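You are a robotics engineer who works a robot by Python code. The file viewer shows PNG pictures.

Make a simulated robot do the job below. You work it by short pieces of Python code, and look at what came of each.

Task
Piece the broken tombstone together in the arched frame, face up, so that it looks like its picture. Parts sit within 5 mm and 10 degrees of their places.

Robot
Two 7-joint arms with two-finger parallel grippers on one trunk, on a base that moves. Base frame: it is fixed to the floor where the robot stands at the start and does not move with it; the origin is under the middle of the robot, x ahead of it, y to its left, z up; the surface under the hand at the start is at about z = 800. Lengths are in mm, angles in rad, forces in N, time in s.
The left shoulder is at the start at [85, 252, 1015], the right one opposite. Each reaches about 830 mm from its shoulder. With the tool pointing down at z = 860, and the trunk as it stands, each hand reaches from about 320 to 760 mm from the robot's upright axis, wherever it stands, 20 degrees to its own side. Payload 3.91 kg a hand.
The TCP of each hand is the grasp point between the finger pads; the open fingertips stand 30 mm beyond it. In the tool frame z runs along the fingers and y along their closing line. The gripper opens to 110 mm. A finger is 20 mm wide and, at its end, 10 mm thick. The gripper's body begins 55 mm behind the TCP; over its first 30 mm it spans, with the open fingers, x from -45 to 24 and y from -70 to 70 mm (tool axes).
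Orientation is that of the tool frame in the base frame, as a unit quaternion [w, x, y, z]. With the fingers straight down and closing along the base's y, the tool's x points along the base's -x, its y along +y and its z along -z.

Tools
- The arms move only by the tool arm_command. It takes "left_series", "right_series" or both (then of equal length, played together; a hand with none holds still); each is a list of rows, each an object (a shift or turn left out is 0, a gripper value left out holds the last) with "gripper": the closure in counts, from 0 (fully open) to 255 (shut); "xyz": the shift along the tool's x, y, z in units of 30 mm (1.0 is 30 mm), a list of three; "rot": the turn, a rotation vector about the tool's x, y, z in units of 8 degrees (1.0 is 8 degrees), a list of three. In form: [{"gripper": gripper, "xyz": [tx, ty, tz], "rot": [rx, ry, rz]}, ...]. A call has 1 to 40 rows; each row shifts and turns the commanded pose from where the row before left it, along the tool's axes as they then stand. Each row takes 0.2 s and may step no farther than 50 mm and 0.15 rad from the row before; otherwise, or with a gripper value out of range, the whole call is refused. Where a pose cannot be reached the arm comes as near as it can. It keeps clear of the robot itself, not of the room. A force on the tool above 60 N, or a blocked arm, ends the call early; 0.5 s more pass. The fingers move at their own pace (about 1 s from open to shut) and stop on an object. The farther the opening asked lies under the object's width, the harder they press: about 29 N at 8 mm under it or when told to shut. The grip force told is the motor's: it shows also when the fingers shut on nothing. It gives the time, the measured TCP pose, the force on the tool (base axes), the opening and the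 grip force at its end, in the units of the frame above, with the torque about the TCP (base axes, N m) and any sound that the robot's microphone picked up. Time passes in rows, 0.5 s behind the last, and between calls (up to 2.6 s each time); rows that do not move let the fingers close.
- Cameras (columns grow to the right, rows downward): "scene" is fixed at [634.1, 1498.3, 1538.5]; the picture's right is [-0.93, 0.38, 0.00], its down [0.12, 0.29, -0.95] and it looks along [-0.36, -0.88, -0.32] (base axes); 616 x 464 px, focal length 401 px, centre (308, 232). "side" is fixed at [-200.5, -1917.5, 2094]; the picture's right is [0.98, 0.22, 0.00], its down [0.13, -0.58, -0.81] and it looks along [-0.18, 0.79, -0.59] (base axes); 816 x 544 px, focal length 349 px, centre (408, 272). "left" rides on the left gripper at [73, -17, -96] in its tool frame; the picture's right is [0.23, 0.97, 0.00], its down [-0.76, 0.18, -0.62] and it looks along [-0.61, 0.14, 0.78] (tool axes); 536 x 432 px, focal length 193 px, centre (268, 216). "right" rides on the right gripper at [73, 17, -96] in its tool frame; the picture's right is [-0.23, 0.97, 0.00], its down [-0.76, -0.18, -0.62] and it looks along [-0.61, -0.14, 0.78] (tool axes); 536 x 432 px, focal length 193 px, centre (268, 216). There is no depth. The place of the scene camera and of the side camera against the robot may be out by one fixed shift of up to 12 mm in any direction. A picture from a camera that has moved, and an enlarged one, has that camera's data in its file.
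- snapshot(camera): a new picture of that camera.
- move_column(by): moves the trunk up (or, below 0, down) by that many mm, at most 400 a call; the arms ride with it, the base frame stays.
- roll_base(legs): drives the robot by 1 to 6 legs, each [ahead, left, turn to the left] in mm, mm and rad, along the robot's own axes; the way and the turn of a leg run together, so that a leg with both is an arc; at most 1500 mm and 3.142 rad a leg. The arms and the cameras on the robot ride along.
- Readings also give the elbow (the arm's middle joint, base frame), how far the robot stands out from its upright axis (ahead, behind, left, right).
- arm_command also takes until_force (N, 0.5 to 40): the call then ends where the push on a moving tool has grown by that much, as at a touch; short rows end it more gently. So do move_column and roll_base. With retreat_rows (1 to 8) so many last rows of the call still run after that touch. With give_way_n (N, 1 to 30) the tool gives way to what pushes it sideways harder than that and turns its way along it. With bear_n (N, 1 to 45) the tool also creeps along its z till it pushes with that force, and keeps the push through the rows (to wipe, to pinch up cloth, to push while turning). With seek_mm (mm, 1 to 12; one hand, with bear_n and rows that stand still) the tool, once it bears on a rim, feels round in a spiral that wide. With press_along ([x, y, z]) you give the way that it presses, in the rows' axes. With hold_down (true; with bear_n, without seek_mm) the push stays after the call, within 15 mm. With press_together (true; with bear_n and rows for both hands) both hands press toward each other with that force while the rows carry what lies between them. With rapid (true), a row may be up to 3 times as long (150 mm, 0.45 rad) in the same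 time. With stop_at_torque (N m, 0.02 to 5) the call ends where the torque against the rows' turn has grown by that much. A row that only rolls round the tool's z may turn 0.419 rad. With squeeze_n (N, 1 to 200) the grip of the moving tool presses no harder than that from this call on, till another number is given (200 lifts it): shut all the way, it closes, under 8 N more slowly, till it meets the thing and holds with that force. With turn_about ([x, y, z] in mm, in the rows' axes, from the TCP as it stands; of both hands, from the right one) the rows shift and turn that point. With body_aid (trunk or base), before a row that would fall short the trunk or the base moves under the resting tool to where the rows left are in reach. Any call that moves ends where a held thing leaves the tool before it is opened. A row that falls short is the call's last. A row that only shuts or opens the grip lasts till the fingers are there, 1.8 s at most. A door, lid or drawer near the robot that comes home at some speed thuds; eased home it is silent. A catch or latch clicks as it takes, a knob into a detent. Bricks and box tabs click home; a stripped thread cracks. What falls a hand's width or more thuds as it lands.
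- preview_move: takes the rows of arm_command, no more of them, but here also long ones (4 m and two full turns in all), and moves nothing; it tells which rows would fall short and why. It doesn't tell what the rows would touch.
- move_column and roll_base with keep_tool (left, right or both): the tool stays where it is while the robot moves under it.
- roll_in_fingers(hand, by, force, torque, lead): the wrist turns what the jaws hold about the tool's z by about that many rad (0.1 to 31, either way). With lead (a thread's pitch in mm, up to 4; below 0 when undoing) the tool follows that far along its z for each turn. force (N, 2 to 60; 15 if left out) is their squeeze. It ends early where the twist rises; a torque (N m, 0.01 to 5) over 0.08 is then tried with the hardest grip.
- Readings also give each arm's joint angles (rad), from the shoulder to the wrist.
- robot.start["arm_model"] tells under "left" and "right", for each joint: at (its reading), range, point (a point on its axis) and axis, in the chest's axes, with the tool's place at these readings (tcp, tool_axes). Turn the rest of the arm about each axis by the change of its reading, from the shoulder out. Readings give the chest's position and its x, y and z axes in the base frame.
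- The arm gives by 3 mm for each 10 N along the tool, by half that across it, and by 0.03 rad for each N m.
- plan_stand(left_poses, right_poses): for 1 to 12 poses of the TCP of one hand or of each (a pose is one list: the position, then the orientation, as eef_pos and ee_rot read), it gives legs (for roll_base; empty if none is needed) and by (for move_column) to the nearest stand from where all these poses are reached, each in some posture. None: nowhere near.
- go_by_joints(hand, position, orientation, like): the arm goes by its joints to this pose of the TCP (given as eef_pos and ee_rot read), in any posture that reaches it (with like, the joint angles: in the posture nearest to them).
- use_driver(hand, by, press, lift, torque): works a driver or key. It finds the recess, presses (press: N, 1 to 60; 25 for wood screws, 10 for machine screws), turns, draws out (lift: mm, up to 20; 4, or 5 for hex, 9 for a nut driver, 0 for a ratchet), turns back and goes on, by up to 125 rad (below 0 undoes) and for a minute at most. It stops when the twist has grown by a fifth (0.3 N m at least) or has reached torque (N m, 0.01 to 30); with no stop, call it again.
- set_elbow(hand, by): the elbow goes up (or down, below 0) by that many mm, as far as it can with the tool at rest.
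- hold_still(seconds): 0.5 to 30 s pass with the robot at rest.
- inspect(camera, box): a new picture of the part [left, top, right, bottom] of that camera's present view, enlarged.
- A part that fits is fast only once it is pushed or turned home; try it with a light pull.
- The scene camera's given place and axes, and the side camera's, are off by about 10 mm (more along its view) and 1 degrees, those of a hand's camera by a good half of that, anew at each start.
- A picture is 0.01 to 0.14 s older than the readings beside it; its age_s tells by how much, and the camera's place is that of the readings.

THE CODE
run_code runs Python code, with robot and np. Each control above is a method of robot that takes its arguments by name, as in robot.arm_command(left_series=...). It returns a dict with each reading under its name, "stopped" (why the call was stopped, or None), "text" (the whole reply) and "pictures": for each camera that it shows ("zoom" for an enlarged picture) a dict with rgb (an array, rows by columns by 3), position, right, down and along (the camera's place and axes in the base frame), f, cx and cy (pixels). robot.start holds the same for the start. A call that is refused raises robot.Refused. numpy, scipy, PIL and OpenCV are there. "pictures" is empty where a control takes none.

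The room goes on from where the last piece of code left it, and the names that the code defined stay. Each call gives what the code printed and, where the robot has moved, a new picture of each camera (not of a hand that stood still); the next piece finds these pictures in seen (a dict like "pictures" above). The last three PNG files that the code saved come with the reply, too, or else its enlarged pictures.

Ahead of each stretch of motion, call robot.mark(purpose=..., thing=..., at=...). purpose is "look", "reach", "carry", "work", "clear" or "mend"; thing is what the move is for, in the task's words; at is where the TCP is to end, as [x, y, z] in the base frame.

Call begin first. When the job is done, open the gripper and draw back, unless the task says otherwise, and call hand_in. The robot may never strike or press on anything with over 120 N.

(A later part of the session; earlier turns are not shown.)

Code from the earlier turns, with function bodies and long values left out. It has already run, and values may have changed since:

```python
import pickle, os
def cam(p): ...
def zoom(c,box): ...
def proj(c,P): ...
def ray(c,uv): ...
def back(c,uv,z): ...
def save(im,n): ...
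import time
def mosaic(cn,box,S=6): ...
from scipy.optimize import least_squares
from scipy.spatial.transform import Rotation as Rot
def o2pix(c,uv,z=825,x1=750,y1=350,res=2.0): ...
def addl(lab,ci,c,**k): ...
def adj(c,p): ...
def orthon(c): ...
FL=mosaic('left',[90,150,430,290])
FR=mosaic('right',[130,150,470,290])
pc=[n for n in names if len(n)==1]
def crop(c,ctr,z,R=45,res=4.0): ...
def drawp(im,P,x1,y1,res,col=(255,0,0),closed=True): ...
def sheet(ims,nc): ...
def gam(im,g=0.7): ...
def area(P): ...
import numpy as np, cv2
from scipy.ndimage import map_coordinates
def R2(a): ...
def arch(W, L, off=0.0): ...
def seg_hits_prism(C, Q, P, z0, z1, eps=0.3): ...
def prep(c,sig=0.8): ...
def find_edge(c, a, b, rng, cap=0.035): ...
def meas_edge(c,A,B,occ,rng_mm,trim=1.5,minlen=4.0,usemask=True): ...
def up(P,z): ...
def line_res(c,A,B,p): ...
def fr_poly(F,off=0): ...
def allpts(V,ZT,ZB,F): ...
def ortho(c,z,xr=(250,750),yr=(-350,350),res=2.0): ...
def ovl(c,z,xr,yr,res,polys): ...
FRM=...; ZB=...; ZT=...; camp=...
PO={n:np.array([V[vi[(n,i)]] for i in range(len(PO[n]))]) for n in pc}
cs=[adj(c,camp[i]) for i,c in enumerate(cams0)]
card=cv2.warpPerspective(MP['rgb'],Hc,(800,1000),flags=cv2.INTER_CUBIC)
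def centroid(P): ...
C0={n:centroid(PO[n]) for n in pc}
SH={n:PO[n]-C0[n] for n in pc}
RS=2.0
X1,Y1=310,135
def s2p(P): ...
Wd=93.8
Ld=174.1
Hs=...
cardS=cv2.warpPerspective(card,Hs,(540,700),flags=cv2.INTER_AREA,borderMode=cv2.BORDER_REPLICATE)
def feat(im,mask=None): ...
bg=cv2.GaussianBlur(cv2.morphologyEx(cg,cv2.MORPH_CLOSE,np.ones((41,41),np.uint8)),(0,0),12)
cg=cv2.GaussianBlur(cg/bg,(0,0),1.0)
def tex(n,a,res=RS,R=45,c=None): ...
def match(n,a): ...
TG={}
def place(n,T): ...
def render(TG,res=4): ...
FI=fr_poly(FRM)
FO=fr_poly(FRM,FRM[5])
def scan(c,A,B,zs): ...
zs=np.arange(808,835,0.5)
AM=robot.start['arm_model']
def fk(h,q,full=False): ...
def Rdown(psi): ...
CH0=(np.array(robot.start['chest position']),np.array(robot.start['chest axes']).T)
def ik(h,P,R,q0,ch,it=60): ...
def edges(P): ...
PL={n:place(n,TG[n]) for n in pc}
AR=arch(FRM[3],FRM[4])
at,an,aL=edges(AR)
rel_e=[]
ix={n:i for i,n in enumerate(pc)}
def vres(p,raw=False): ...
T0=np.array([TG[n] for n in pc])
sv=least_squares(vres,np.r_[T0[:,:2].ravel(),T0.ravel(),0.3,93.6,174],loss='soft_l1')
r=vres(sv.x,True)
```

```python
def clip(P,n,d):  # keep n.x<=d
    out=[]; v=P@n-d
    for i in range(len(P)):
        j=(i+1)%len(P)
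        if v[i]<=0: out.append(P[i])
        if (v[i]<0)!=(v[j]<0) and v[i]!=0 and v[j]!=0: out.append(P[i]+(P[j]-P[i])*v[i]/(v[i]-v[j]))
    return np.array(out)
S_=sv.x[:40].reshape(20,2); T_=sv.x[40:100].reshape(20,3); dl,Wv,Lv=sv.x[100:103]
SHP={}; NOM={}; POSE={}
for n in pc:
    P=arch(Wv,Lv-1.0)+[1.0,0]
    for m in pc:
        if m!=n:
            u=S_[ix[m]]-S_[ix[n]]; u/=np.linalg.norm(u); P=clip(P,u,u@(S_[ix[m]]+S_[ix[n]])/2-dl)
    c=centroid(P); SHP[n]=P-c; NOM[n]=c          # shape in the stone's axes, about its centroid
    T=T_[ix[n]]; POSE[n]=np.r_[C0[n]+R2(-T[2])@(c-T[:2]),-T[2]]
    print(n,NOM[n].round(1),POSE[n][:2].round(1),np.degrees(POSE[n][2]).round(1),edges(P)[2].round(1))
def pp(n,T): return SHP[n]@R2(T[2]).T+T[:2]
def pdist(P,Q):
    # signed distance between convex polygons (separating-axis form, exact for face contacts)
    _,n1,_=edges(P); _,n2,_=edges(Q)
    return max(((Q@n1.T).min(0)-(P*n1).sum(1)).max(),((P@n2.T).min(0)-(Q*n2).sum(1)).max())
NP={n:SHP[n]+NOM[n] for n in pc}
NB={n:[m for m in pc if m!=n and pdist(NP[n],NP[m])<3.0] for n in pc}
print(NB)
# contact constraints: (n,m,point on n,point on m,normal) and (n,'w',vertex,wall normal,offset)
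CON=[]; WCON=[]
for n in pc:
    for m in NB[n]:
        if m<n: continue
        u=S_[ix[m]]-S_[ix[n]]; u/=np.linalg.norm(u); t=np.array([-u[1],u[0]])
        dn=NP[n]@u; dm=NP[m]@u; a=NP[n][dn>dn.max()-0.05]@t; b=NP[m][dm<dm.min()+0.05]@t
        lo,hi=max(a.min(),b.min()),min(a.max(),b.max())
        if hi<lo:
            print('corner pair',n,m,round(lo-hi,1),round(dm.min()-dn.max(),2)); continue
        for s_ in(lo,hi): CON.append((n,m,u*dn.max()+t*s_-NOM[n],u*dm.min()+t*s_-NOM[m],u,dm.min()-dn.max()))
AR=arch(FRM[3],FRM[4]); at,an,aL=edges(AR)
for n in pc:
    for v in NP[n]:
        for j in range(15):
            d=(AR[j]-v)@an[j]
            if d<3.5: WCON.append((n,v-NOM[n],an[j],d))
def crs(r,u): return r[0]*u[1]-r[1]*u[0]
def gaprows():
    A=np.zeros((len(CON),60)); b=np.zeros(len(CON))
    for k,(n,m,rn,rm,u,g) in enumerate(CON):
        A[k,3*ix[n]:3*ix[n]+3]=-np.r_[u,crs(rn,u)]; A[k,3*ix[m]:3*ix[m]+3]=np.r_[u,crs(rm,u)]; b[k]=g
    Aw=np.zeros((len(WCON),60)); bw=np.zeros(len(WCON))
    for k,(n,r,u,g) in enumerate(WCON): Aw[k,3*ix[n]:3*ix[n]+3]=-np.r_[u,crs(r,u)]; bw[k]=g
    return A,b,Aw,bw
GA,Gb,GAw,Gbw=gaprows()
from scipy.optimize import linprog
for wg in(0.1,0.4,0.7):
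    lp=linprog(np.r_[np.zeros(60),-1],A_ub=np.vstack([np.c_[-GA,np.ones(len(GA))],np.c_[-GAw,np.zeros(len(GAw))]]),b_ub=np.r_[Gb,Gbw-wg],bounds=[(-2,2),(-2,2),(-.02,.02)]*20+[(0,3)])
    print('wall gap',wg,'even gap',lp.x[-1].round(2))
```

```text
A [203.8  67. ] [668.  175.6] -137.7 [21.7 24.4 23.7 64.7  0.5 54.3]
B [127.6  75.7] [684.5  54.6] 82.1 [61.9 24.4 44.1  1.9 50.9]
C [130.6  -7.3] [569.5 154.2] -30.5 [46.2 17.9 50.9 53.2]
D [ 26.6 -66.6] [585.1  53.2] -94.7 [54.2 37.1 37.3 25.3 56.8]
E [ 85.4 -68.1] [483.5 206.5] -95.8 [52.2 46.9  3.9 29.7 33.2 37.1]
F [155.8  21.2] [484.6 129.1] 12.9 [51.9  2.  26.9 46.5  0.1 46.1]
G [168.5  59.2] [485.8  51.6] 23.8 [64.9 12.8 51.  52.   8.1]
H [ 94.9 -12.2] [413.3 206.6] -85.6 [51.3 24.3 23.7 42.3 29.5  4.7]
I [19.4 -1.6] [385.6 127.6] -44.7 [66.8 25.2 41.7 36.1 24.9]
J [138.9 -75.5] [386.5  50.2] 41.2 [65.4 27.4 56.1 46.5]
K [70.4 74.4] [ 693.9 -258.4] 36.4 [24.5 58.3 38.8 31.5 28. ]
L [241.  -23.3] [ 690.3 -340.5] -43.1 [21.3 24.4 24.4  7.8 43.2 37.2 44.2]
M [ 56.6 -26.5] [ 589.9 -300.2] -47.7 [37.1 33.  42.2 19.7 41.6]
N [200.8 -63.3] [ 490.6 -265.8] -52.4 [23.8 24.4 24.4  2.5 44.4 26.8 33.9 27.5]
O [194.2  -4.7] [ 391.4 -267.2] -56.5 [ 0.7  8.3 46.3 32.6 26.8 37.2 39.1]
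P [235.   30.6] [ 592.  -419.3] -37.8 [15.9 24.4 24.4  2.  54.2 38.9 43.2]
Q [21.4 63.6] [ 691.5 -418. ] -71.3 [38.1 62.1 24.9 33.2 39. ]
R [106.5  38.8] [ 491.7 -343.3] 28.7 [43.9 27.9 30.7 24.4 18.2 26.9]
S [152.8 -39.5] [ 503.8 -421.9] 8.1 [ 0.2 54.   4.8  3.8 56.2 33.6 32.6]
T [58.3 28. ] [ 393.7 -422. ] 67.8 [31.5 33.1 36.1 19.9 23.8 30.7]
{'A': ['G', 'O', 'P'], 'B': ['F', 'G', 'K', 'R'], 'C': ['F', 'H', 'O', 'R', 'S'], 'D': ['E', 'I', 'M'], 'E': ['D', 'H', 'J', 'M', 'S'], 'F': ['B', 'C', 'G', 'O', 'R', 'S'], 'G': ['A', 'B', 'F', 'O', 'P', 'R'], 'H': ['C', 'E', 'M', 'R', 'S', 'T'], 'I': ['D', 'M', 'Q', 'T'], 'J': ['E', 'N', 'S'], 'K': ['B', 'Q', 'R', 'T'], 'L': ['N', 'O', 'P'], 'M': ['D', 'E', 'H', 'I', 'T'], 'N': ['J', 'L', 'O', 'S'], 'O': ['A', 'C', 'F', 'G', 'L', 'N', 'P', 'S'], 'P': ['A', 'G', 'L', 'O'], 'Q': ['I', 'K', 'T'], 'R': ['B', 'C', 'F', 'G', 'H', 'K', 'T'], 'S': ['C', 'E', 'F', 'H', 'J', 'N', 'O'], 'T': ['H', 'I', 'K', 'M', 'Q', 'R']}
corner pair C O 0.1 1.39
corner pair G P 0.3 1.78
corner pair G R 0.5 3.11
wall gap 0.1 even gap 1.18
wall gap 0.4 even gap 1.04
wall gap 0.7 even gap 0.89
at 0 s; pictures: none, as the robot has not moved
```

```python
GR={}
for n in pc:
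    P=SHP[n]; t,no,L=edges(P); GR[n]=[]
    for i in range(len(P)):
        if L[i]<12: continue
        d=P@no[i]; tt=P@t[i]; hi=d.max(); lo=d.min(); e0,e1=tt[i],tt[(i+1)%len(P)]
        j=np.argmin(d); near=np.where(d<lo+0.25)[0]; v0,v1=tt[near].min(),tt[near].max()
        for s_ in np.arange(-16,16.1,1.0):
            a0,a1=max(e0,s_-10),min(e1,s_+10); b0,b1=max(v0,s_-7),min(v1,s_+7)
            if b1<b0-1e-6 or a1-a0<10: continue
            marg=min(b1-a0,a1-b0)
            if marg<3.5: continue
            GR[n].append(dict(e=i,s=s_,u=no[i],c=t[i]*s_+no[i]*(hi+lo)/2,w=hi-lo,marg=marg,vm=min(v1-(s_-10),s_+10-v0),flat=a1-a0))
    es=sorted({g['e'] for g in GR[n]})
    print(n,[(e,round(float(np.degrees(np.arctan2(*no[e][::-1])))),round(float([g['w'] for g in GR[n] if g['e']==e][0])),float(min(g['s'] for g in GR[n] if g['e']==e)),float(max(g['s'] for g in GR[n] if g['e']==e)),round(float(max(g['marg'] for g in GR[n] if g['e']==e)),1)) for e in es])
def fingers(g,T,op,th=10.0):
    R=R2(T[2]); u=R@g['u']; t=np.array([-u[1],u[0]]); c=T[:2]+R@g['c']; out=[]
    for sg in(1,-1):
        a,b=g['w']/2,g['w']/2+op+th
        out.append(np.array([c+sg*(u*a-t*10),c+sg*(u*b-t*10),c+sg*(u*b+t*10),c+sg*(u*a+t*10)]))
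    return out
FOw=fr_poly(FRM,FRM[5])
for n in pc:
    for g in GR[n]:
        F=fingers(g,POSE[n],5.0)
        g['pick']={m:min(pdist(f,pp(m,POSE[m])) for f in F) for m in pc if m!=n and np.linalg.norm(POSE[m][:2]-POSE[n][:2])<130}
        g['pickfr']=min(pdist(f,FOw) for f in F)
        g['pblock']=frozenset(m for m,d in g['pick'].items() if d<2.5)
        F=fingers(g,np.r_[NOM[n],0],3.0)
        g['block']=frozenset(m for m in pc if m!=n and min(pdist(f,NP[m]) for f in F)<1.0)
    opts={}
    for g in GR[n]:
        if g['pickfr']>2.5: opts.setdefault((g['e'],''.join(sorted(g['pblock'])),''.join(sorted(g['block']))),[]).append(int(g['s']))
    print(n,{k:(min(v),max(v)) for k,v in opts.items()})
```

```text
A [(0, 53, 53, -16.0, -9.0, 9.8), (1, 67, 54, -10.0, 0.0, 4.0), (3, -161, 51, 5.0, 16.0, 9.7), (5, -49, 61, -11.0, 1.0, 9.7)]
B [(0, 90, 47, -16.0, -4.0, 9.6), (2, -121, 52, 13.0, 16.0, 3.7), (4, -25, 56, -2.0, 10.0, 9.8)]
C [(0, 49, 51, -16.0, -4.0, 10.0), (2, -174, 48, 0.0, 12.0, 9.9), (3, -58, 46, -12.0, 0.0, 9.8)]
D [(0, -90, 60, -6.0, 6.0, 9.6), (2, 53, 63, -2.0, 10.0, 9.8), (4, -180, 55, -16.0, -4.0, 9.8)]
E [(0, -90, 55, -7.0, 5.0, 9.8), (1, -9, 56, 1.0, 13.0, 9.9), (4, 123, 59, -11.0, 1.0, 9.8)]
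F [(0, 70, 45, -16.0, -11.0, 9.1), (3, -131, 46, 13.0, 16.0, 6.2), (5, -33, 52, 5.0, 16.0, 9.5)]
G [(0, 19, 48, -8.0, 4.0, 9.5), (2, 155, 57, 7.0, 16.0, 9.7), (3, -110, 55, -13.0, -1.0, 9.7)]
H [(0, 6, 42, 11.0, 16.0, 6.1), (1, 77, 54, -2.0, 10.0, 9.6), (3, -158, 42, -16.0, -11.0, 5.2)]
I [(0, -180, 47, -10.0, 2.0, 9.6), (1, -84, 66, -16.0, -9.0, 7.3)]
J [(1, 12, 64, -16.0, -6.0, 9.5), (2, 70, 46, 16.0, 16.0, 3.7), (3, 171, 65, 6.0, 16.0, 9.6)]
K [(1, 90, 45, -15.0, -3.0, 9.9), (2, -167, 57, -16.0, -6.0, 9.8), (4, -43, 60, -12.0, -1.0, 5.6)]
L [(4, 97, 68, -2.0, 10.0, 9.8), (5, 160, 47, -13.0, -1.0, 9.7), (6, -135, 68, -10.0, 2.0, 9.8)]
M [(0, -127, 53, -13.0, -1.0, 9.8), (1, -57, 52, 3.0, 15.0, 8.1), (2, 22, 52, -2.0, 10.0, 9.6), (3, 89, 57, -6.0, 6.0, 8.5), (4, 148, 51, -11.0, 1.0, 9.9)]
N [(0, -83, 56, -16.0, -7.0, 7.4), (1, -68, 56, -11.0, 1.0, 7.3), (4, 45, 68, -9.0, 3.0, 9.9), (7, -168, 72, 3.0, 15.0, 9.8)]
O [(2, 147, 52, 8.0, 16.0, 7.6), (3, -141, 55, 7.0, 16.0, 4.3), (4, -83, 65, 0.0, 12.0, 6.6), (5, -20, 52, -16.0, -10.0, 4.4)]
P [(4, 131, 63, -15.0, -3.0, 9.5), (6, -83, 62, 2.0, 14.0, 9.8)]
Q [(0, 90, 63, -10.0, 2.0, 9.5), (1, -180, 47, 2.0, 14.0, 9.9), (3, -42, 60, 3.0, 12.0, 3.5)]
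R [(0, 59, 49, 0.0, 12.0, 9.6), (1, 137, 53, -7.0, 5.0, 10.0), (2, -167, 55, -6.0, 6.0, 9.7), (5, -22, 54, -7.0, 5.0, 7.7)]
S [(1, 122, 51, -5.0, 7.0, 9.7), (4, -110, 50, -7.0, 5.0, 10.0)]
T [(0, 77, 51, -3.0, 9.0, 9.6), (2, -142, 52, -9.0, 3.0, 9.7), (5, 13, 55, 4.0, 14.0, 5.1)]
A {(0, '', 'FGOP'): (-16, -9), (1, '', 'FGOP'): (-10, 0), (3, '', 'GP'): (5, 16), (5, '', 'BGP'): (-11, -5), (5, '', 'GP'): (-4, 1)}
B {(0, '', 'FGR'): (-16, -4), (2, '', 'FGR'): (13, 16), (4, '', 'GK'): (-2, 10)}
C {(0, '', 'EFHJOS'): (-16, -14), (0, '', 'EFHJS'): (-13, -5), (0, '', 'EFHS'): (-4, -4), (2, '', 'FHOS'): (0, 12), (3, '', 'HRS'): (-12, 0)}
D {(0, '', 'IM'): (-6, 6), (2, '', 'M'): (-2, 9), (2, '', 'IM'): (10, 10), (4, '', 'EM'): (-16, -4)}
E {(0, 'H', 'HM'): (-7, 5), (1, '', 'DJM'): (1, 12), (1, '', 'DJMS'): (13, 13), (4, '', 'HJM'): (-11, -5), (4, 'H', 'JM'): (-4, 1)}
F {(0, '', 'CGOS'): (-16, -11), (3, '', 'ACGOS'): (13, 13), (3, '', 'ACGOPS'): (14, 16), (5, '', 'BGOR'): (5, 16)}
G {(0, '', 'ABFR'): (-8, 4), (2, '', 'ABOP'): (7, 12), (2, '', 'ABFOP'): (13, 13), (2, '', 'ABFOPR'): (14, 16), (3, '', 'ABF'): (-13, -13), (3, '', 'AF'): (-12, -2), (3, 'F', 'AF'): (-1, -1)}
H {(0, '', 'CMT'): (11, 12), (0, '', 'CMRT'): (13, 16), (1, 'E', 'CEMR'): (-2, 0), (1, 'E', 'EMR'): (1, 4), (1, 'E', 'EMRT'): (5, 10), (3, '', 'CMRT'): (-16, -12), (3, '', 'CMR'): (-11, -11)}
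I {(0, '', 'MT'): (-10, 2), (1, '', 'DQ'): (-16, -9)}
J {(1, '', 'EN'): (-16, -8), (1, '', 'ENS'): (-7, -6), (2, '', 'ES'): (16, 16), (3, '', 'EN'): (6, 16)}
K {(1, '', 'RT'): (-15, -3), (2, '', 'BQ'): (-16, -6), (4, '', 'QRT'): (-12, -3), (4, '', 'QR'): (-2, -1)}
L {(4, '', 'NP'): (-2, 3), (4, '', 'NOP'): (4, 10), (5, '', 'OP'): (-13, -8), (5, '', 'O'): (-7, -1), (6, '', 'NOP'): (-10, -5), (6, '', 'NP'): (-4, 2)}
M {(0, '', 'DHIT'): (-13, -10), (0, '', 'DHT'): (-9, -1), (1, '', 'EIT'): (3, 6), (1, '', 'EHIT'): (7, 15), (2, '', 'DHI'): (-2, 10), (3, '', 'DEHT'): (-6, -3), (3, '', 'DEHIT'): (-2, -2), (3, '', 'DEIT'): (-1, 6), (4, '', 'EHIT'): (-11, -10), (4, '', 'EHI'): (-9, 1)}
N {(0, '', 'OS'): (-11, -7), (1, '', 'OS'): (-1, 1), (4, '', 'JL'): (-9, 3), (7, '', 'JLS'): (3, 7), (7, '', 'JL'): (8, 14), (7, 'R', 'JL'): (15, 15)}
O {(2, '', 'FLN'): (8, 9), (2, '', 'CFLN'): (10, 11), (2, '', 'CFLNS'): (12, 16), (3, '', 'LNPS'): (7, 16), (4, '', 'AFGNP'): (0, 2), (4, '', 'AFGLNP'): (3, 5), (4, '', 'AGLNP'): (6, 12), (5, '', 'CFLNS'): (-16, -10)}
P {(4, '', 'AL'): (-15, -3), (6, '', 'AL'): (2, 14)}
Q {(0, '', 'IKT'): (-10, -8), (0, '', 'IT'): (-7, 2), (1, '', 'KT'): (2, 14), (3, '', 'KT'): (3, 12)}
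R {(0, '', 'BHT'): (0, 11), (0, '', 'BHKT'): (12, 12), (1, '', 'BCFK'): (-7, -7), (1, '', 'CFK'): (-6, 0), (1, '', 'CFKT'): (1, 5), (2, 'N', 'BFGKT'): (-6, -6), (2, '', 'BFGKT'): (-5, -5), (2, '', 'BFGT'): (-4, 5), (2, '', 'BFGHT'): (6, 6), (5, '', 'CFKT'): (-7, 1), (5, '', 'FKT'): (2, 5)}
S {(1, '', 'CJN'): (-5, 7), (4, '', 'CFJO'): (-7, 5)}
T {(0, '', 'IKM'): (-3, 5), (0, '', 'IKMQ'): (6, 9), (2, '', 'IKR'): (-9, 3), (5, '', 'IQR'): (4, 4), (5, '', 'IKQR'): (5, 14)}
at 0 s; pictures: none, as the robot has not moved
```

```python
ARM={n:('left' if POSE[n][1]>0 else 'right') for n in pc}
for n in pc:
    for g in GR[n]:
        F=fingers(g,POSE[n],3.0)
        g['pick3']={m:min(pdist(f,pp(m,POSE[m])) for f in F) for m in g['pick']}
        g['q']=0.012*max(0,abs(g['s'])-5)**1.5+0.12*max(0,8-g['marg'])+0.1*max(0,7-g['vm'])+0.02*max(0,18-g['flat'])
def bestgrasp(n,placed):
    b=None
    for g in GR[n]:
        if g['pickfr']<2.5: continue
        if any(d<2.0 for m,d in g['pick3'].items() if m not in placed): continue
        c=g['q']+(1.0 if g['block']&placed else 0)+(0.15 if g['pblock']-placed else 0)
        if b is None or c<b[0]: b=(c,g,bool(g['block']&placed))
    return b
from scipy.sparse import csr_matrix
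def layout(order,fixed={},cap=1.8,g0=0.45,w0=0.35,lim=1.8):
    rk={n:i for i,n in enumerate(order)}; nc,nw=len(CON),len(WCON); NV=60+40+20+1+60
    A=[];b=[]
    for k,(n,m,rn,rm,u,g) in enumerate(CON):
        if n in fixed and m in fixed: continue
        r=np.zeros(NV); r[:60]=-GA[k]; A.append(r); b.append(g-g0)
        r=r.copy(); l,sg=(m,1) if rk[m]>rk[n] else (n,-1); r[60+2*ix[l]:62+2*ix[l]]=-sg*u; r[100+ix[l]]=1; A.append(r); b.append(g)
    for k,(n,r_,u,g) in enumerate(WCON):
        if n in fixed: continue
        r=np.zeros(NV); r[:60]=-GAw[k]; A.append(r); b.append(g-w0)
        r=r.copy(); r[60+2*ix[n]:62+2*ix[n]]=u; r[100+ix[n]]=1; A.append(r); b.append(g)
    for n in pc:
        if n in fixed: continue
        r=np.zeros(NV); r[120]=1; r[100+ix[n]]=-1; A.append(r); b.append(0)
    for i in range(60):
        for sg in(1,-1):
            r=np.zeros(NV); r[i]=sg*(30 if i%3==2 else 1); r[121+i]=-1; A.append(r); b.append(0)
    c=np.zeros(NV); c[120]=-1; c[100:120]=-0.1; c[121:]=0.004
    bd=[]
    for n in pc: bd+=[(v,v) for v in fixed[n]] if n in fixed else [(-lim,lim),(-lim,lim),(-.015,.015)]
    bd+=[(-3,3)]*40+[(-1,cap)]*20+[(-1,cap)]+[(0,None)]*60
    lp=linprog(c,A_ub=csr_matrix(np.array(A)),b_ub=b,bounds=bd)
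    return lp.x if lp.status==0 else None
gc={}
def cost(order):
    c=0; placed=frozenset()
    for n in order:
        key=(n,frozenset(m for m in placed if m in NB[n] or m in GR[n][0]['pick']))
        if key not in gc: gc[key]=bestgrasp(n,placed)
        if gc[key] is None: return 1e3
        c+=gc[key][0]; placed|={n}
    sw=sum(ARM[a]!=ARM[b] for a,b in zip(order,order[1:]))
    x=layout(order)
    return 0.5*c+0.12*sw-6*x[120]-0.7*x[100:120].sum()
rs=np.random.RandomState(0); t0=time.time()
def anneal(o,T=40):
    cur=list(o); cc=cost(cur); best=(cc,list(cur)); t0=time.time(); k=0
    while time.time()-t0<T:
        f=(time.time()-t0)/T; tm=0.35*(1-f)**2+0.01; nw=list(cur); i=rs.randint(20); a=nw.pop(i); nw.insert(rs.randint(20),a); k+=1
        c=cost(nw)
        if c<cc or rs.rand()<np.exp((cc-c)/tm): cur,cc=nw,c
        if cc<best[0]: best=(cc,list(cur))
    return best,k
def show(o):
    x=layout(o); placed=frozenset(); out=[]
    for n in o:
        b=bestgrasp(n,placed); placed|={n}; out.append(f"{n}{'*' if b[2] else ''}:{x[100+ix[n]]:.1f}")
    print(round(cost(o),2),' '.join(out))
for o in ['DIEJBGAQKNLPTMRSOHFC','DIQKTMEHJBRGCFSANOPL']:
    show(list(o)); b,k=anneal(o,45); print(k); show(b[1])
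```

```text
-24.9 D:1.8 I:1.8 E:1.8 J*:1.8 B:1.8 G:1.8 A*:1.4 Q:1.4 K:1.4 N:1.8 L:1.8 P*:1.4 T*:1.8 M*:1.4 R*:1.8 S*:1.8 O*:1.4 H*:1.4 F*:1.5 C*:1.8
2943
-27.64 Q:1.8 K:1.8 I:1.8 B:1.8 D:1.7 E:1.8 G:1.8 A*:1.8 J*:1.8 N:1.8 T*:1.8 L:1.8 S*:1.8 R*:1.8 P*:1.6 M*:1.6 O*:1.6 F*:1.6 C*:1.8 H*:1.6
-25.38 D:1.8 I:1.8 Q:1.6 K:1.8 T*:1.8 M*:1.8 E*:1.6 H*:1.8 J*:1.8 B:1.8 R*:1.6 G:1.8 C*:1.8 F*:1.8 S*:1.8 A*:1.8 N*:1.6 O*:1.6 P*:1.6 L*:1.8
2933
-27.79 Q:1.8 K:1.8 B:1.8 I:1.8 D:1.7 G:1.8 A*:1.8 T*:1.8 R*:1.8 M*:1.8 E*:1.8 H*:1.6 F*:1.8 C*:1.8 J*:1.8 N:1.8 L:1.8 P*:1.8 O*:1.6 S*:1.6
at 0 s; pictures: none, as the robot has not moved
```

```python
ORDER=list('QKIBDEGAJNTLSRPMOFCH')
def q2R(q): return Rot.from_quat([q[1],q[2],q[3],q[0]]).as_matrix()
def R2q(R): q=Rot.from_matrix(R).as_quat(); return [float(q[3]),float(q[0]),float(q[1]),float(q[2])]
MNT={}
for h,c in(('left',FL),('right',FR)):
    orthon(c); R=q2R(robot.start[h+'_ee_rot']); P=np.array(robot.start[h+'_eef_pos'])
    MNT[h]=dict(position=R.T@(c['position']-P),right=R.T@c['right'],down=R.T@c['down'],along=R.T@c['along']); print(h,{k:v.round(4) for k,v in MNT[h].items()})
ims=[]
for c,boxes in((FL,[(540,60,760,280),(1420,250,1640,470)]),(FR,[(310,240,530,460),(1290,40,1510,260)])):
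    for b in boxes:
        im=cv2.resize(gam(c['rgb'][b[1]:b[3],b[0]:b[2]],0.55),None,fx=3,fy=3,interpolation=cv2.INTER_CUBIC); ims.append(im)
save(sheet(ims,2),'a.png')
```

```text
left {'position': array([ 72.7, -16.4, -95.3]), 'right': array([0.2267, 0.974 , 0.0011]), 'down': array([-0.7612,  0.1779, -0.6237]), 'along': array([-0.6076,  0.1406,  0.7817])}
right {'position': array([ 72.8113,  17.7887, -94.4104]), 'right': array([-0.2262,  0.9741,  0.002 ]), 'down': array([-0.763 , -0.1759, -0.622 ]), 'along': array([-0.6055, -0.1423,  0.783 ])}
at 0 s; pictures: a.png
```

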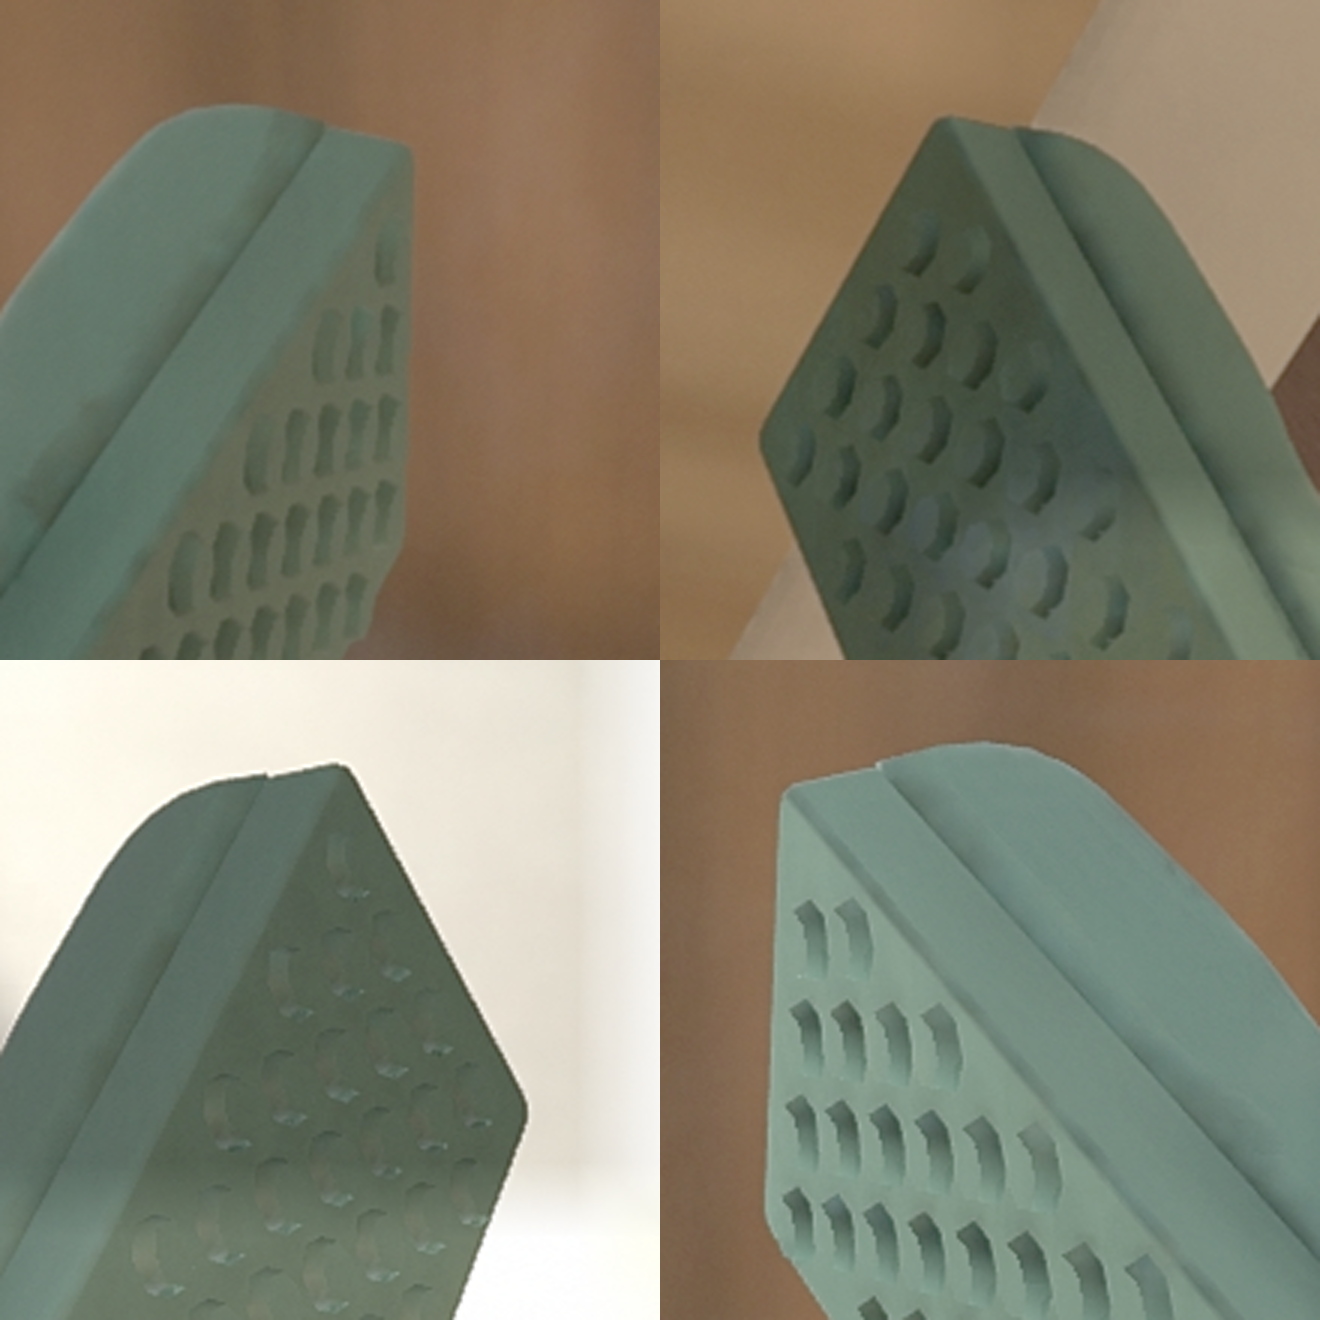

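```python
tipuv={'left':np.array([(678,109),(675,242.7),(1514,287.3),(1452.3,396)]),'right':np.array([(425,273.7),(487,390),(1330.3,82.3),(1325,227.3)])}
TIP=np.array([(10,-55,30),(-10,-55,30),(10,55,30),(-10,55,30.)])
# nominal mounts
def nominal(h):
    sg=1 if h=='left' else -1
    m=dict(position=np.array([73,-17*sg,-96.]),right=np.array([0.2265*sg,0.974,0]),down=np.array([-0.7617,0.1772*sg,-0.6232]),along=np.array([-0.6071,0.1411*sg,0.782]))
    return orthon(m)
NM={h:nominal(h) for h in('left','right')}
def toolpose_from_cam(h,c):
    m=NM[h]; Rm=np.stack([m['right'],m['down'],m['along']],1); Rc=np.stack([c['right'],c['down'],c['along']],1); R=Rc@Rm.T
    return c['position']-R@m['position'],R
for h,c,ci in(('left',FL,0),('right',FR,1)):
    P,R=toolpose_from_cam(h,c); print(h,P.round(2),Rot.from_matrix(R@Rdown(np.pi).T).as_rotvec().round(4))
    rv=R.T@camp[ci,3:]; print(' bundle (tool axes)',(R.T@camp[ci,:3]).round(2),rv.round(4))
    base=dict(NM[h],f=c['f'],cx=c['cx'],cy=c['cy'])
    for sr in(0.002,0.02):
        f=lambda p:np.r_[(proj(adj(base,p),TIP*[p[6]/10,1,1])-tipuv[h]).ravel()/1.0,(p[3:6]-rv)/sr,(p[6]-10)/0.5]
        o=least_squares(f,np.r_[np.zeros(6),10]); print(' ',sr,o.x.round(4),o.fun[:8].round(1))
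```

```text
left [ 430.77   37.43 1091.44] [-0.0009 -0.0008  0.0002]
 bundle (tool axes) [ 0.56 -4.91 -7.47] [ 0.0091  0.0018 -0.0014]
  0.002 [ 5.8783e+00 -4.4976e+00 -5.3406e+00  8.9000e-03  1.7000e-03 -1.2000e-03
  9.6141e+00] [ 0.2  0.  -0.2 -0.1 -0.1 -0.2  0.1  0.3]
  0.02 [ 6.5784e+00 -4.4849e+00 -4.9280e+00  9.0000e-03 -3.6000e-03 -1.1000e-03
  9.6388e+00] [ 0.1  0.1 -0.1 -0.1  0.  -0.2 -0.1  0.2]
right [ 312.61 -297.85 1156.8 ] [ 0.0003 -0.      0.0003]
 bundle (tool axes) [-3.97 -2.39  0.76] [-0.0011 -0.      0.0037]
  0.002 [ 1.5237e+00 -4.6970e+00  2.5258e+00 -9.0000e-04 -1.0000e-04  3.3000e-03
  9.5798e+00] [-0.1 -0.   0.1  0.1 -0.  -0.1  0.  -0. ]
  0.02 [ 1.5964e+00 -4.7761e+00  2.5552e+00 -1.2000e-03 -6.0000e-04  3.0000e-03
  9.5827e+00] [-0.1 -0.1  0.1  0.1  0.  -0.  -0.   0. ]
at 0 s; pictures: none, as the robot has not moved
```

```python
MOUNT={'left':adj(NM['left'],np.array([5.9,-4.5,-5.3,0.0089,0.0017,-0.0012])),'right':adj(NM['right'],np.array([1.52,-4.7,2.53,-0.0009,-0.0001,0.0033]))}
SHIFT=np.array([-5.4,-1.0,-2.0])
for n in pc: POSE[n][:2]+=SHIFT[:2]
FRM[:2]+=SHIFT[:2]; ZT+=SHIFT[2]; ZB+=SHIFT[2]; FRM[6]+=SHIFT[2]; FRM[7]=821+SHIFT[2]; TH=ZT-ZB
print(ZT,ZB,FRM)
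placed=frozenset(); GS={}
for n in ORDER:
    b=bestgrasp(n,placed); placed|={n}; GS[n]=dict(b[1],drop=b[2])
LAY=layout(ORDER)
def s2w(T): return np.r_[FRM[:2]+R2(FRM[2])@T[:2],T[2]+FRM[2]]
def tgt(n,x=None):
    x=LAY if x is None else x; d=x[3*ix[n]:3*ix[n]+3]; return s2w(np.r_[NOM[n]+d[:2],d[2]])
def tcp_of(n,T,flip):
    g=GS[n]; u=R2(T[2])@g['u']; return T[:2]+R2(T[2])@g['c'], np.arctan2(u[1],u[0])+np.pi/2*flip
def wrap(a): return (a+np.pi)%(2*np.pi)-np.pi
QG=np.array([2.3,0.6,-1.55,1.7,-1.4,1.6,-1.8])
def solve(h,p,z,psi,ch):
    q,e=ik(h,np.array([*p,z]),Rdown(np.pi+(1.6 if h=='left' else -1.6)),QG*[1,1,1,1,1,1,0],ch)
    q=q.copy(); q[6]=wrap(q[6]+(psi-np.pi-1.6 if h=='left' else -(psi-np.pi+1.6))); return q,e
ch=(CH0[0]+[20,-105,0],CH0[1])
for n in ORDER:
    h=ARM[n]; g=GS[n]; out=[]
    for fl in(1,-1):
        p,a=tcp_of(n,POSE[n],fl); p2,a2=tcp_of(n,tgt(n),fl)
        q,e=solve(h,p,900,a,ch); q2,e2=solve(h,p2,900,a2,ch)
        out.append(f"[{fl}: psi {np.degrees(wrap(a)):.0f}>{np.degrees(wrap(a2)):.0f} q7 {q[6]:.2f}>{q2[6]:.2f}]")
    print(n,h,'e',g['e'],'s',g['s'],'w',round(g['w'],1),'marg',round(g['marg'],1),'drop',g['drop'],*out,'err',round(e),round(e2),'q4',q[3].round(2),q2[3].round(2),'q2',q2[1].round(2), 'off',LAY[3*ix[n]:3*ix[n]+3].round(2),LAY[60+2*ix[n]:62+2*ix[n]].round(1))
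```

```text
833.910109680789 812.7459062131996 [ 3.98026273e+02 -1.09323419e+02  1.50325487e-02  9.48044439e+01
  1.74128703e+02  1.51952805e+01  8.29804091e+02  8.19000000e+02]
Q right e 0 s -5.0 w 62.5 marg 9.5 drop False [1: psi 109>-179 q7 -1.49>-1.47] [-1: psi -71>1 q7 1.66>1.67] err 0 0 q4 1.0 1.77 q2 0.08 off [-0.65  0.93 -0.  ] [ 3. -3.]
K right e 1 s -7.0 w 44.9 marg 7.9 drop False [1: psi -144>-179 q7 3.13>-1.63] [-1: psi 36>1 q7 -0.01>1.51] err 0 0 q4 0.88 1.57 q2 0.04 off [-0.2   0.93 -0.  ] [ 3. -3.]
I left e 0 s -5.0 w 47.2 marg 8.6 drop False [1: psi -135>-89 q7 -0.99>0.12] [-1: psi 45>91 q7 2.15>-3.02] err 0 0 q4 2.39 1.94 q2 0.26 off [-0.65  1.14 -0.  ] [ 1.5 -3. ]
B left e 0 s -8.0 w 46.9 marg 8.4 drop False [1: psi -98>-179 q7 -1.05>-1.85] [-1: psi 82>1 q7 2.09>1.30] err 0 0 q4 0.99 1.69 q2 0.4 off [-0.42  0.93 -0.  ] [ 1.4 -3. ]
D left e 2 s 3.0 w 62.7 marg 8.8 drop False [1: psi 48>144 q7 1.87>-2.08] [-1: psi -132>-36 q7 -1.27>1.07] err 0 0 q4 1.61 1.74 q2 0.04 off [-0.1  -0.83 -0.  ] [3.  1.3]
E left e 4 s -5.0 w 59.0 marg 9.8 drop False [1: psi 117>-146 q7 3.00>-1.08] [-1: psi -63>34 q7 -0.14>2.06] err 0 0 q4 2.05 1.5 q2 0.03 off [-0.32 -0.93 -0.  ] [3.  1.5]
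G left e 3 s -5.0 w 55.3 marg 8.3 drop False [1: psi 3>-20 q7 1.37>0.85] [-1: psi -177>160 q7 -1.77>-2.29] err 0 0 q4 2.03 1.55 q2 0.36 off [-0.65  0.93 -0.  ] [ 3. -3.]
A left e 5 s -5.0 w 60.7 marg 9.7 drop True [1: psi -97>42 q7 -1.16>1.82] [-1: psi 83>-138 q7 1.98>-1.32] err 0 0 q4 1.13 1.42 q2 0.33 off [-0.89  1.05  0.  ] [ 2.5 -3. ]
J left e 1 s -10.0 w 64.1 marg 8.5 drop True [1: psi 143>103 q7 -2.20>3.09] [-1: psi -37>-77 q7 0.94>-0.05] err 0 0 q4 2.32 1.24 q2 -0.07 off [-0.53 -0.93 -0.  ] [1.6 1.6]
N right e 0 s -11.0 w 55.9 marg 7.4 drop False [1: psi -45>8 q7 2.11>0.96] [-1: psi 135>-172 q7 -1.04>-2.18] err 0 0 q4 2.01 1.42 q2 0.31 off [-0.   -0.88 -0.  ] [-0.  3.]
T right e 0 s 2.0 w 51.4 marg 8.6 drop True [1: psi -125>168 q7 -3.04>-1.34] [-1: psi 55>-12 q7 0.11>1.80] err 0 0 q4 2.36 1.77 q2 0.18 off [-0.65  1.25 -0.  ] [ 3.  -2.1]
L right e 5 s -6.0 w 47.4 marg 8.7 drop False [1: psi -153>-109 q7 -3.05>2.84] [-1: psi 27>71 q7 0.09>-0.30] err 0 0 q4 1.0 1.01 q2 0.07 off [ 0.6  -0.71 -0.  ] [-2.2  3. ]
S right e 1 s -1.0 w 50.6 marg 8.3 drop True [1: psi -140>-147 q7 -2.98>-2.49] [-1: psi 40>33 q7 0.16>0.65] err 0 0 q4 1.94 1.54 q2 0.31 off [-0.23 -1.27 -0.  ] [0. 3.]
R right e 0 s 5.0 w 49.5 marg 8.6 drop True [1: psi 178>150 q7 -1.99>-1.17] [-1: psi -2>-30 q7 1.15>1.97] err 0 0 q4 2.05 1.58 q2 0.12 off [-0.46  0.97  0.  ] [ 1.7 -3. ]
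P right e 6 s 7.0 w 61.9 marg 8.8 drop True [1: psi -31>8 q7 1.23>0.77] [-1: psi 149>-172 q7 -1.91>-2.37] err 0 0 q4 1.55 0.8 q2 -0.11 off [0.78 0.46 0.  ] [-1.4 -0.4]
M right e 2 s 3.0 w 51.7 marg 8.6 drop True [1: psi 64>112 q7 -0.14>-0.39] [-1: psi -116>-68 q7 3.00>2.76] err 0 0 q4 1.61 1.92 q2 0.34 off [-1.56 -0.   -0.  ] [1.5 0.3]
O right e 4 s 4.0 w 65.1 marg 6.6 drop True [1: psi -50>7 q7 2.42>0.98] [-1: psi 130>-173 q7 -0.73>-2.16] err 0 0 q4 2.33 1.24 q2 0.12 off [ 0.72 -1.02 -0.  ] [-0.8  1. ]
F left e 5 s 9.0 w 51.6 marg 8.5 drop True [1: psi 69>57 q7 2.33>2.24] [-1: psi -111>-123 q7 -0.81>-0.90] err 0 0 q4 2.06 1.51 q2 0.26 off [-0.    0.02 -0.  ] [ 0.  -0.4]
C left e 2 s 5.0 w 47.9 marg 8.9 drop True [1: psi -114>-83 q7 -1.10>-0.13] [-1: psi 66>97 q7 2.04>3.01] err 0 0 q4 1.69 1.49 q2 0.17 off [ 0.34 -0.   -0.  ] [-3.  -1.4]
H left e 1 s 3.0 w 54.4 marg 8.6 drop True [1: psi 82>168 q7 2.47>-1.88] [-1: psi -98>-12 q7 -0.67>1.26] err 0 0 q4 2.29 1.67 q2 0.2 off [-0. -0. -0.] [-0.6  0.1]
at 0 s; pictures: none, as the robot has not moved
```

```python
FLIP=dict(Q=1,K=-1,N=1,T=-1,L=-1,S=-1,R=-1,P=1,M=1,O=-1,I=1,B=1,D=-1,E=-1,G=1,A=1,J=-1,F=-1,C=1,H=-1)
robot.mark(purpose='reach',thing='tombstone pieces and arched frame',at=[333,-403,1158])
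r=robot.roll_base(legs=[[20,-105,0]])
print(r['text']); LAST=r
print({k:v for k,v in r.items() if k not in('text','pictures')})
```

```text
clock: 1.4
left_eef_pos: [451.9, -70.1, 1092.2]
left_ee_rot: [0.0, 0.001, 1.0, 0.001]
left_wrist_force: [0.2, -1.1, 0.5]
left_wrist_torque: [0.04, -0.01, -0.02]
left_finger_gap: 110.0
left_grasp_force: 0.0
left_joint angles: [2.536, 0.251, -1.178, 1.611, -1.168, 2.011, -1.621]
left_elbow: [410.0, 201.4, 1140.7]
right_eef_pos: [333.9, -406.0, 1155.9]
right_ee_rot: [0.0, 0.001, 1.0, 0.002]
right_wrist_force: [-0.4, -0.8, 0.3]
right_wrist_torque: [0.01, 0.05, 0.01]
right_finger_gap: 110.0
right_grasp_force: 0.0
right_joint angles: [0.55, 2.204, 0.88, 1.965, -0.627, 1.885, -2.264]
right_elbow: [136.4, -610.4, 1229.6]
trunk travel left (down, up): [-275.0, 239.0]
robot x, y, heading: [23.5, -100.4, -0.001]
stands out: [485.0, 318.0, 376.0, 588.0]
chest position: [90.5, -106.6, 1025.8]
chest axes: [[0.8197, -0.0001, -0.5727], [0.0013, 1.0, 0.0017], [0.5727, -0.0022, 0.8197]]
{'stopped': None, 'clock': 1.4, 'left_eef_pos': [451.9, -70.1, 1092.2], 'left_ee_rot': [0.0, 0.001, 1.0, 0.001], 'left_wrist_force': [0.2, -1.1, 0.5], 'left_wrist_torque': [0.04, -0.01, -0.02], 'left_finger_gap': 110.0, 'left_grasp_force': 0.0, 'left_joint angles': [2.536, 0.251, -1.178, 1.611, -1.168, 2.011, -1.621], 'left_elbow': [410.0, 201.4, 1140.7], 'right_eef_pos': [333.9, -406.0, 1155.9], 'right_ee_rot': [0.0, 0.001, 1.0, 0.002], 'right_wrist_force': [-0.4, -0.8, 0.3], 'right_wrist_torque': [0.01, 0.05, 0.01], 'right_finger_gap': 110.0, 'right_grasp_force': 0.0, 'right_joint angles': [0.55, 2.204, 0.88, 1.965, -0.627, 1.885, -2.264], 'right_elbow': [136.4, -610.4, 1229.6], 'trunk travel left (down, up)': [-275.0, 239.0], 'robot x, y, heading': [23.5, -100.4, -0.001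], 'stands out': [485.0, 318.0, 376.0, 588.0], 'chest position': [90.5, -106.6, 1025.8], 'chest axes': [[0.8197, -0.0001, -0.5727], [0.0013, 1.0, 0.0017], [0.5727, -0.0022, 0.8197]]}
at 1 s; pictures: scene, right, left, side
```

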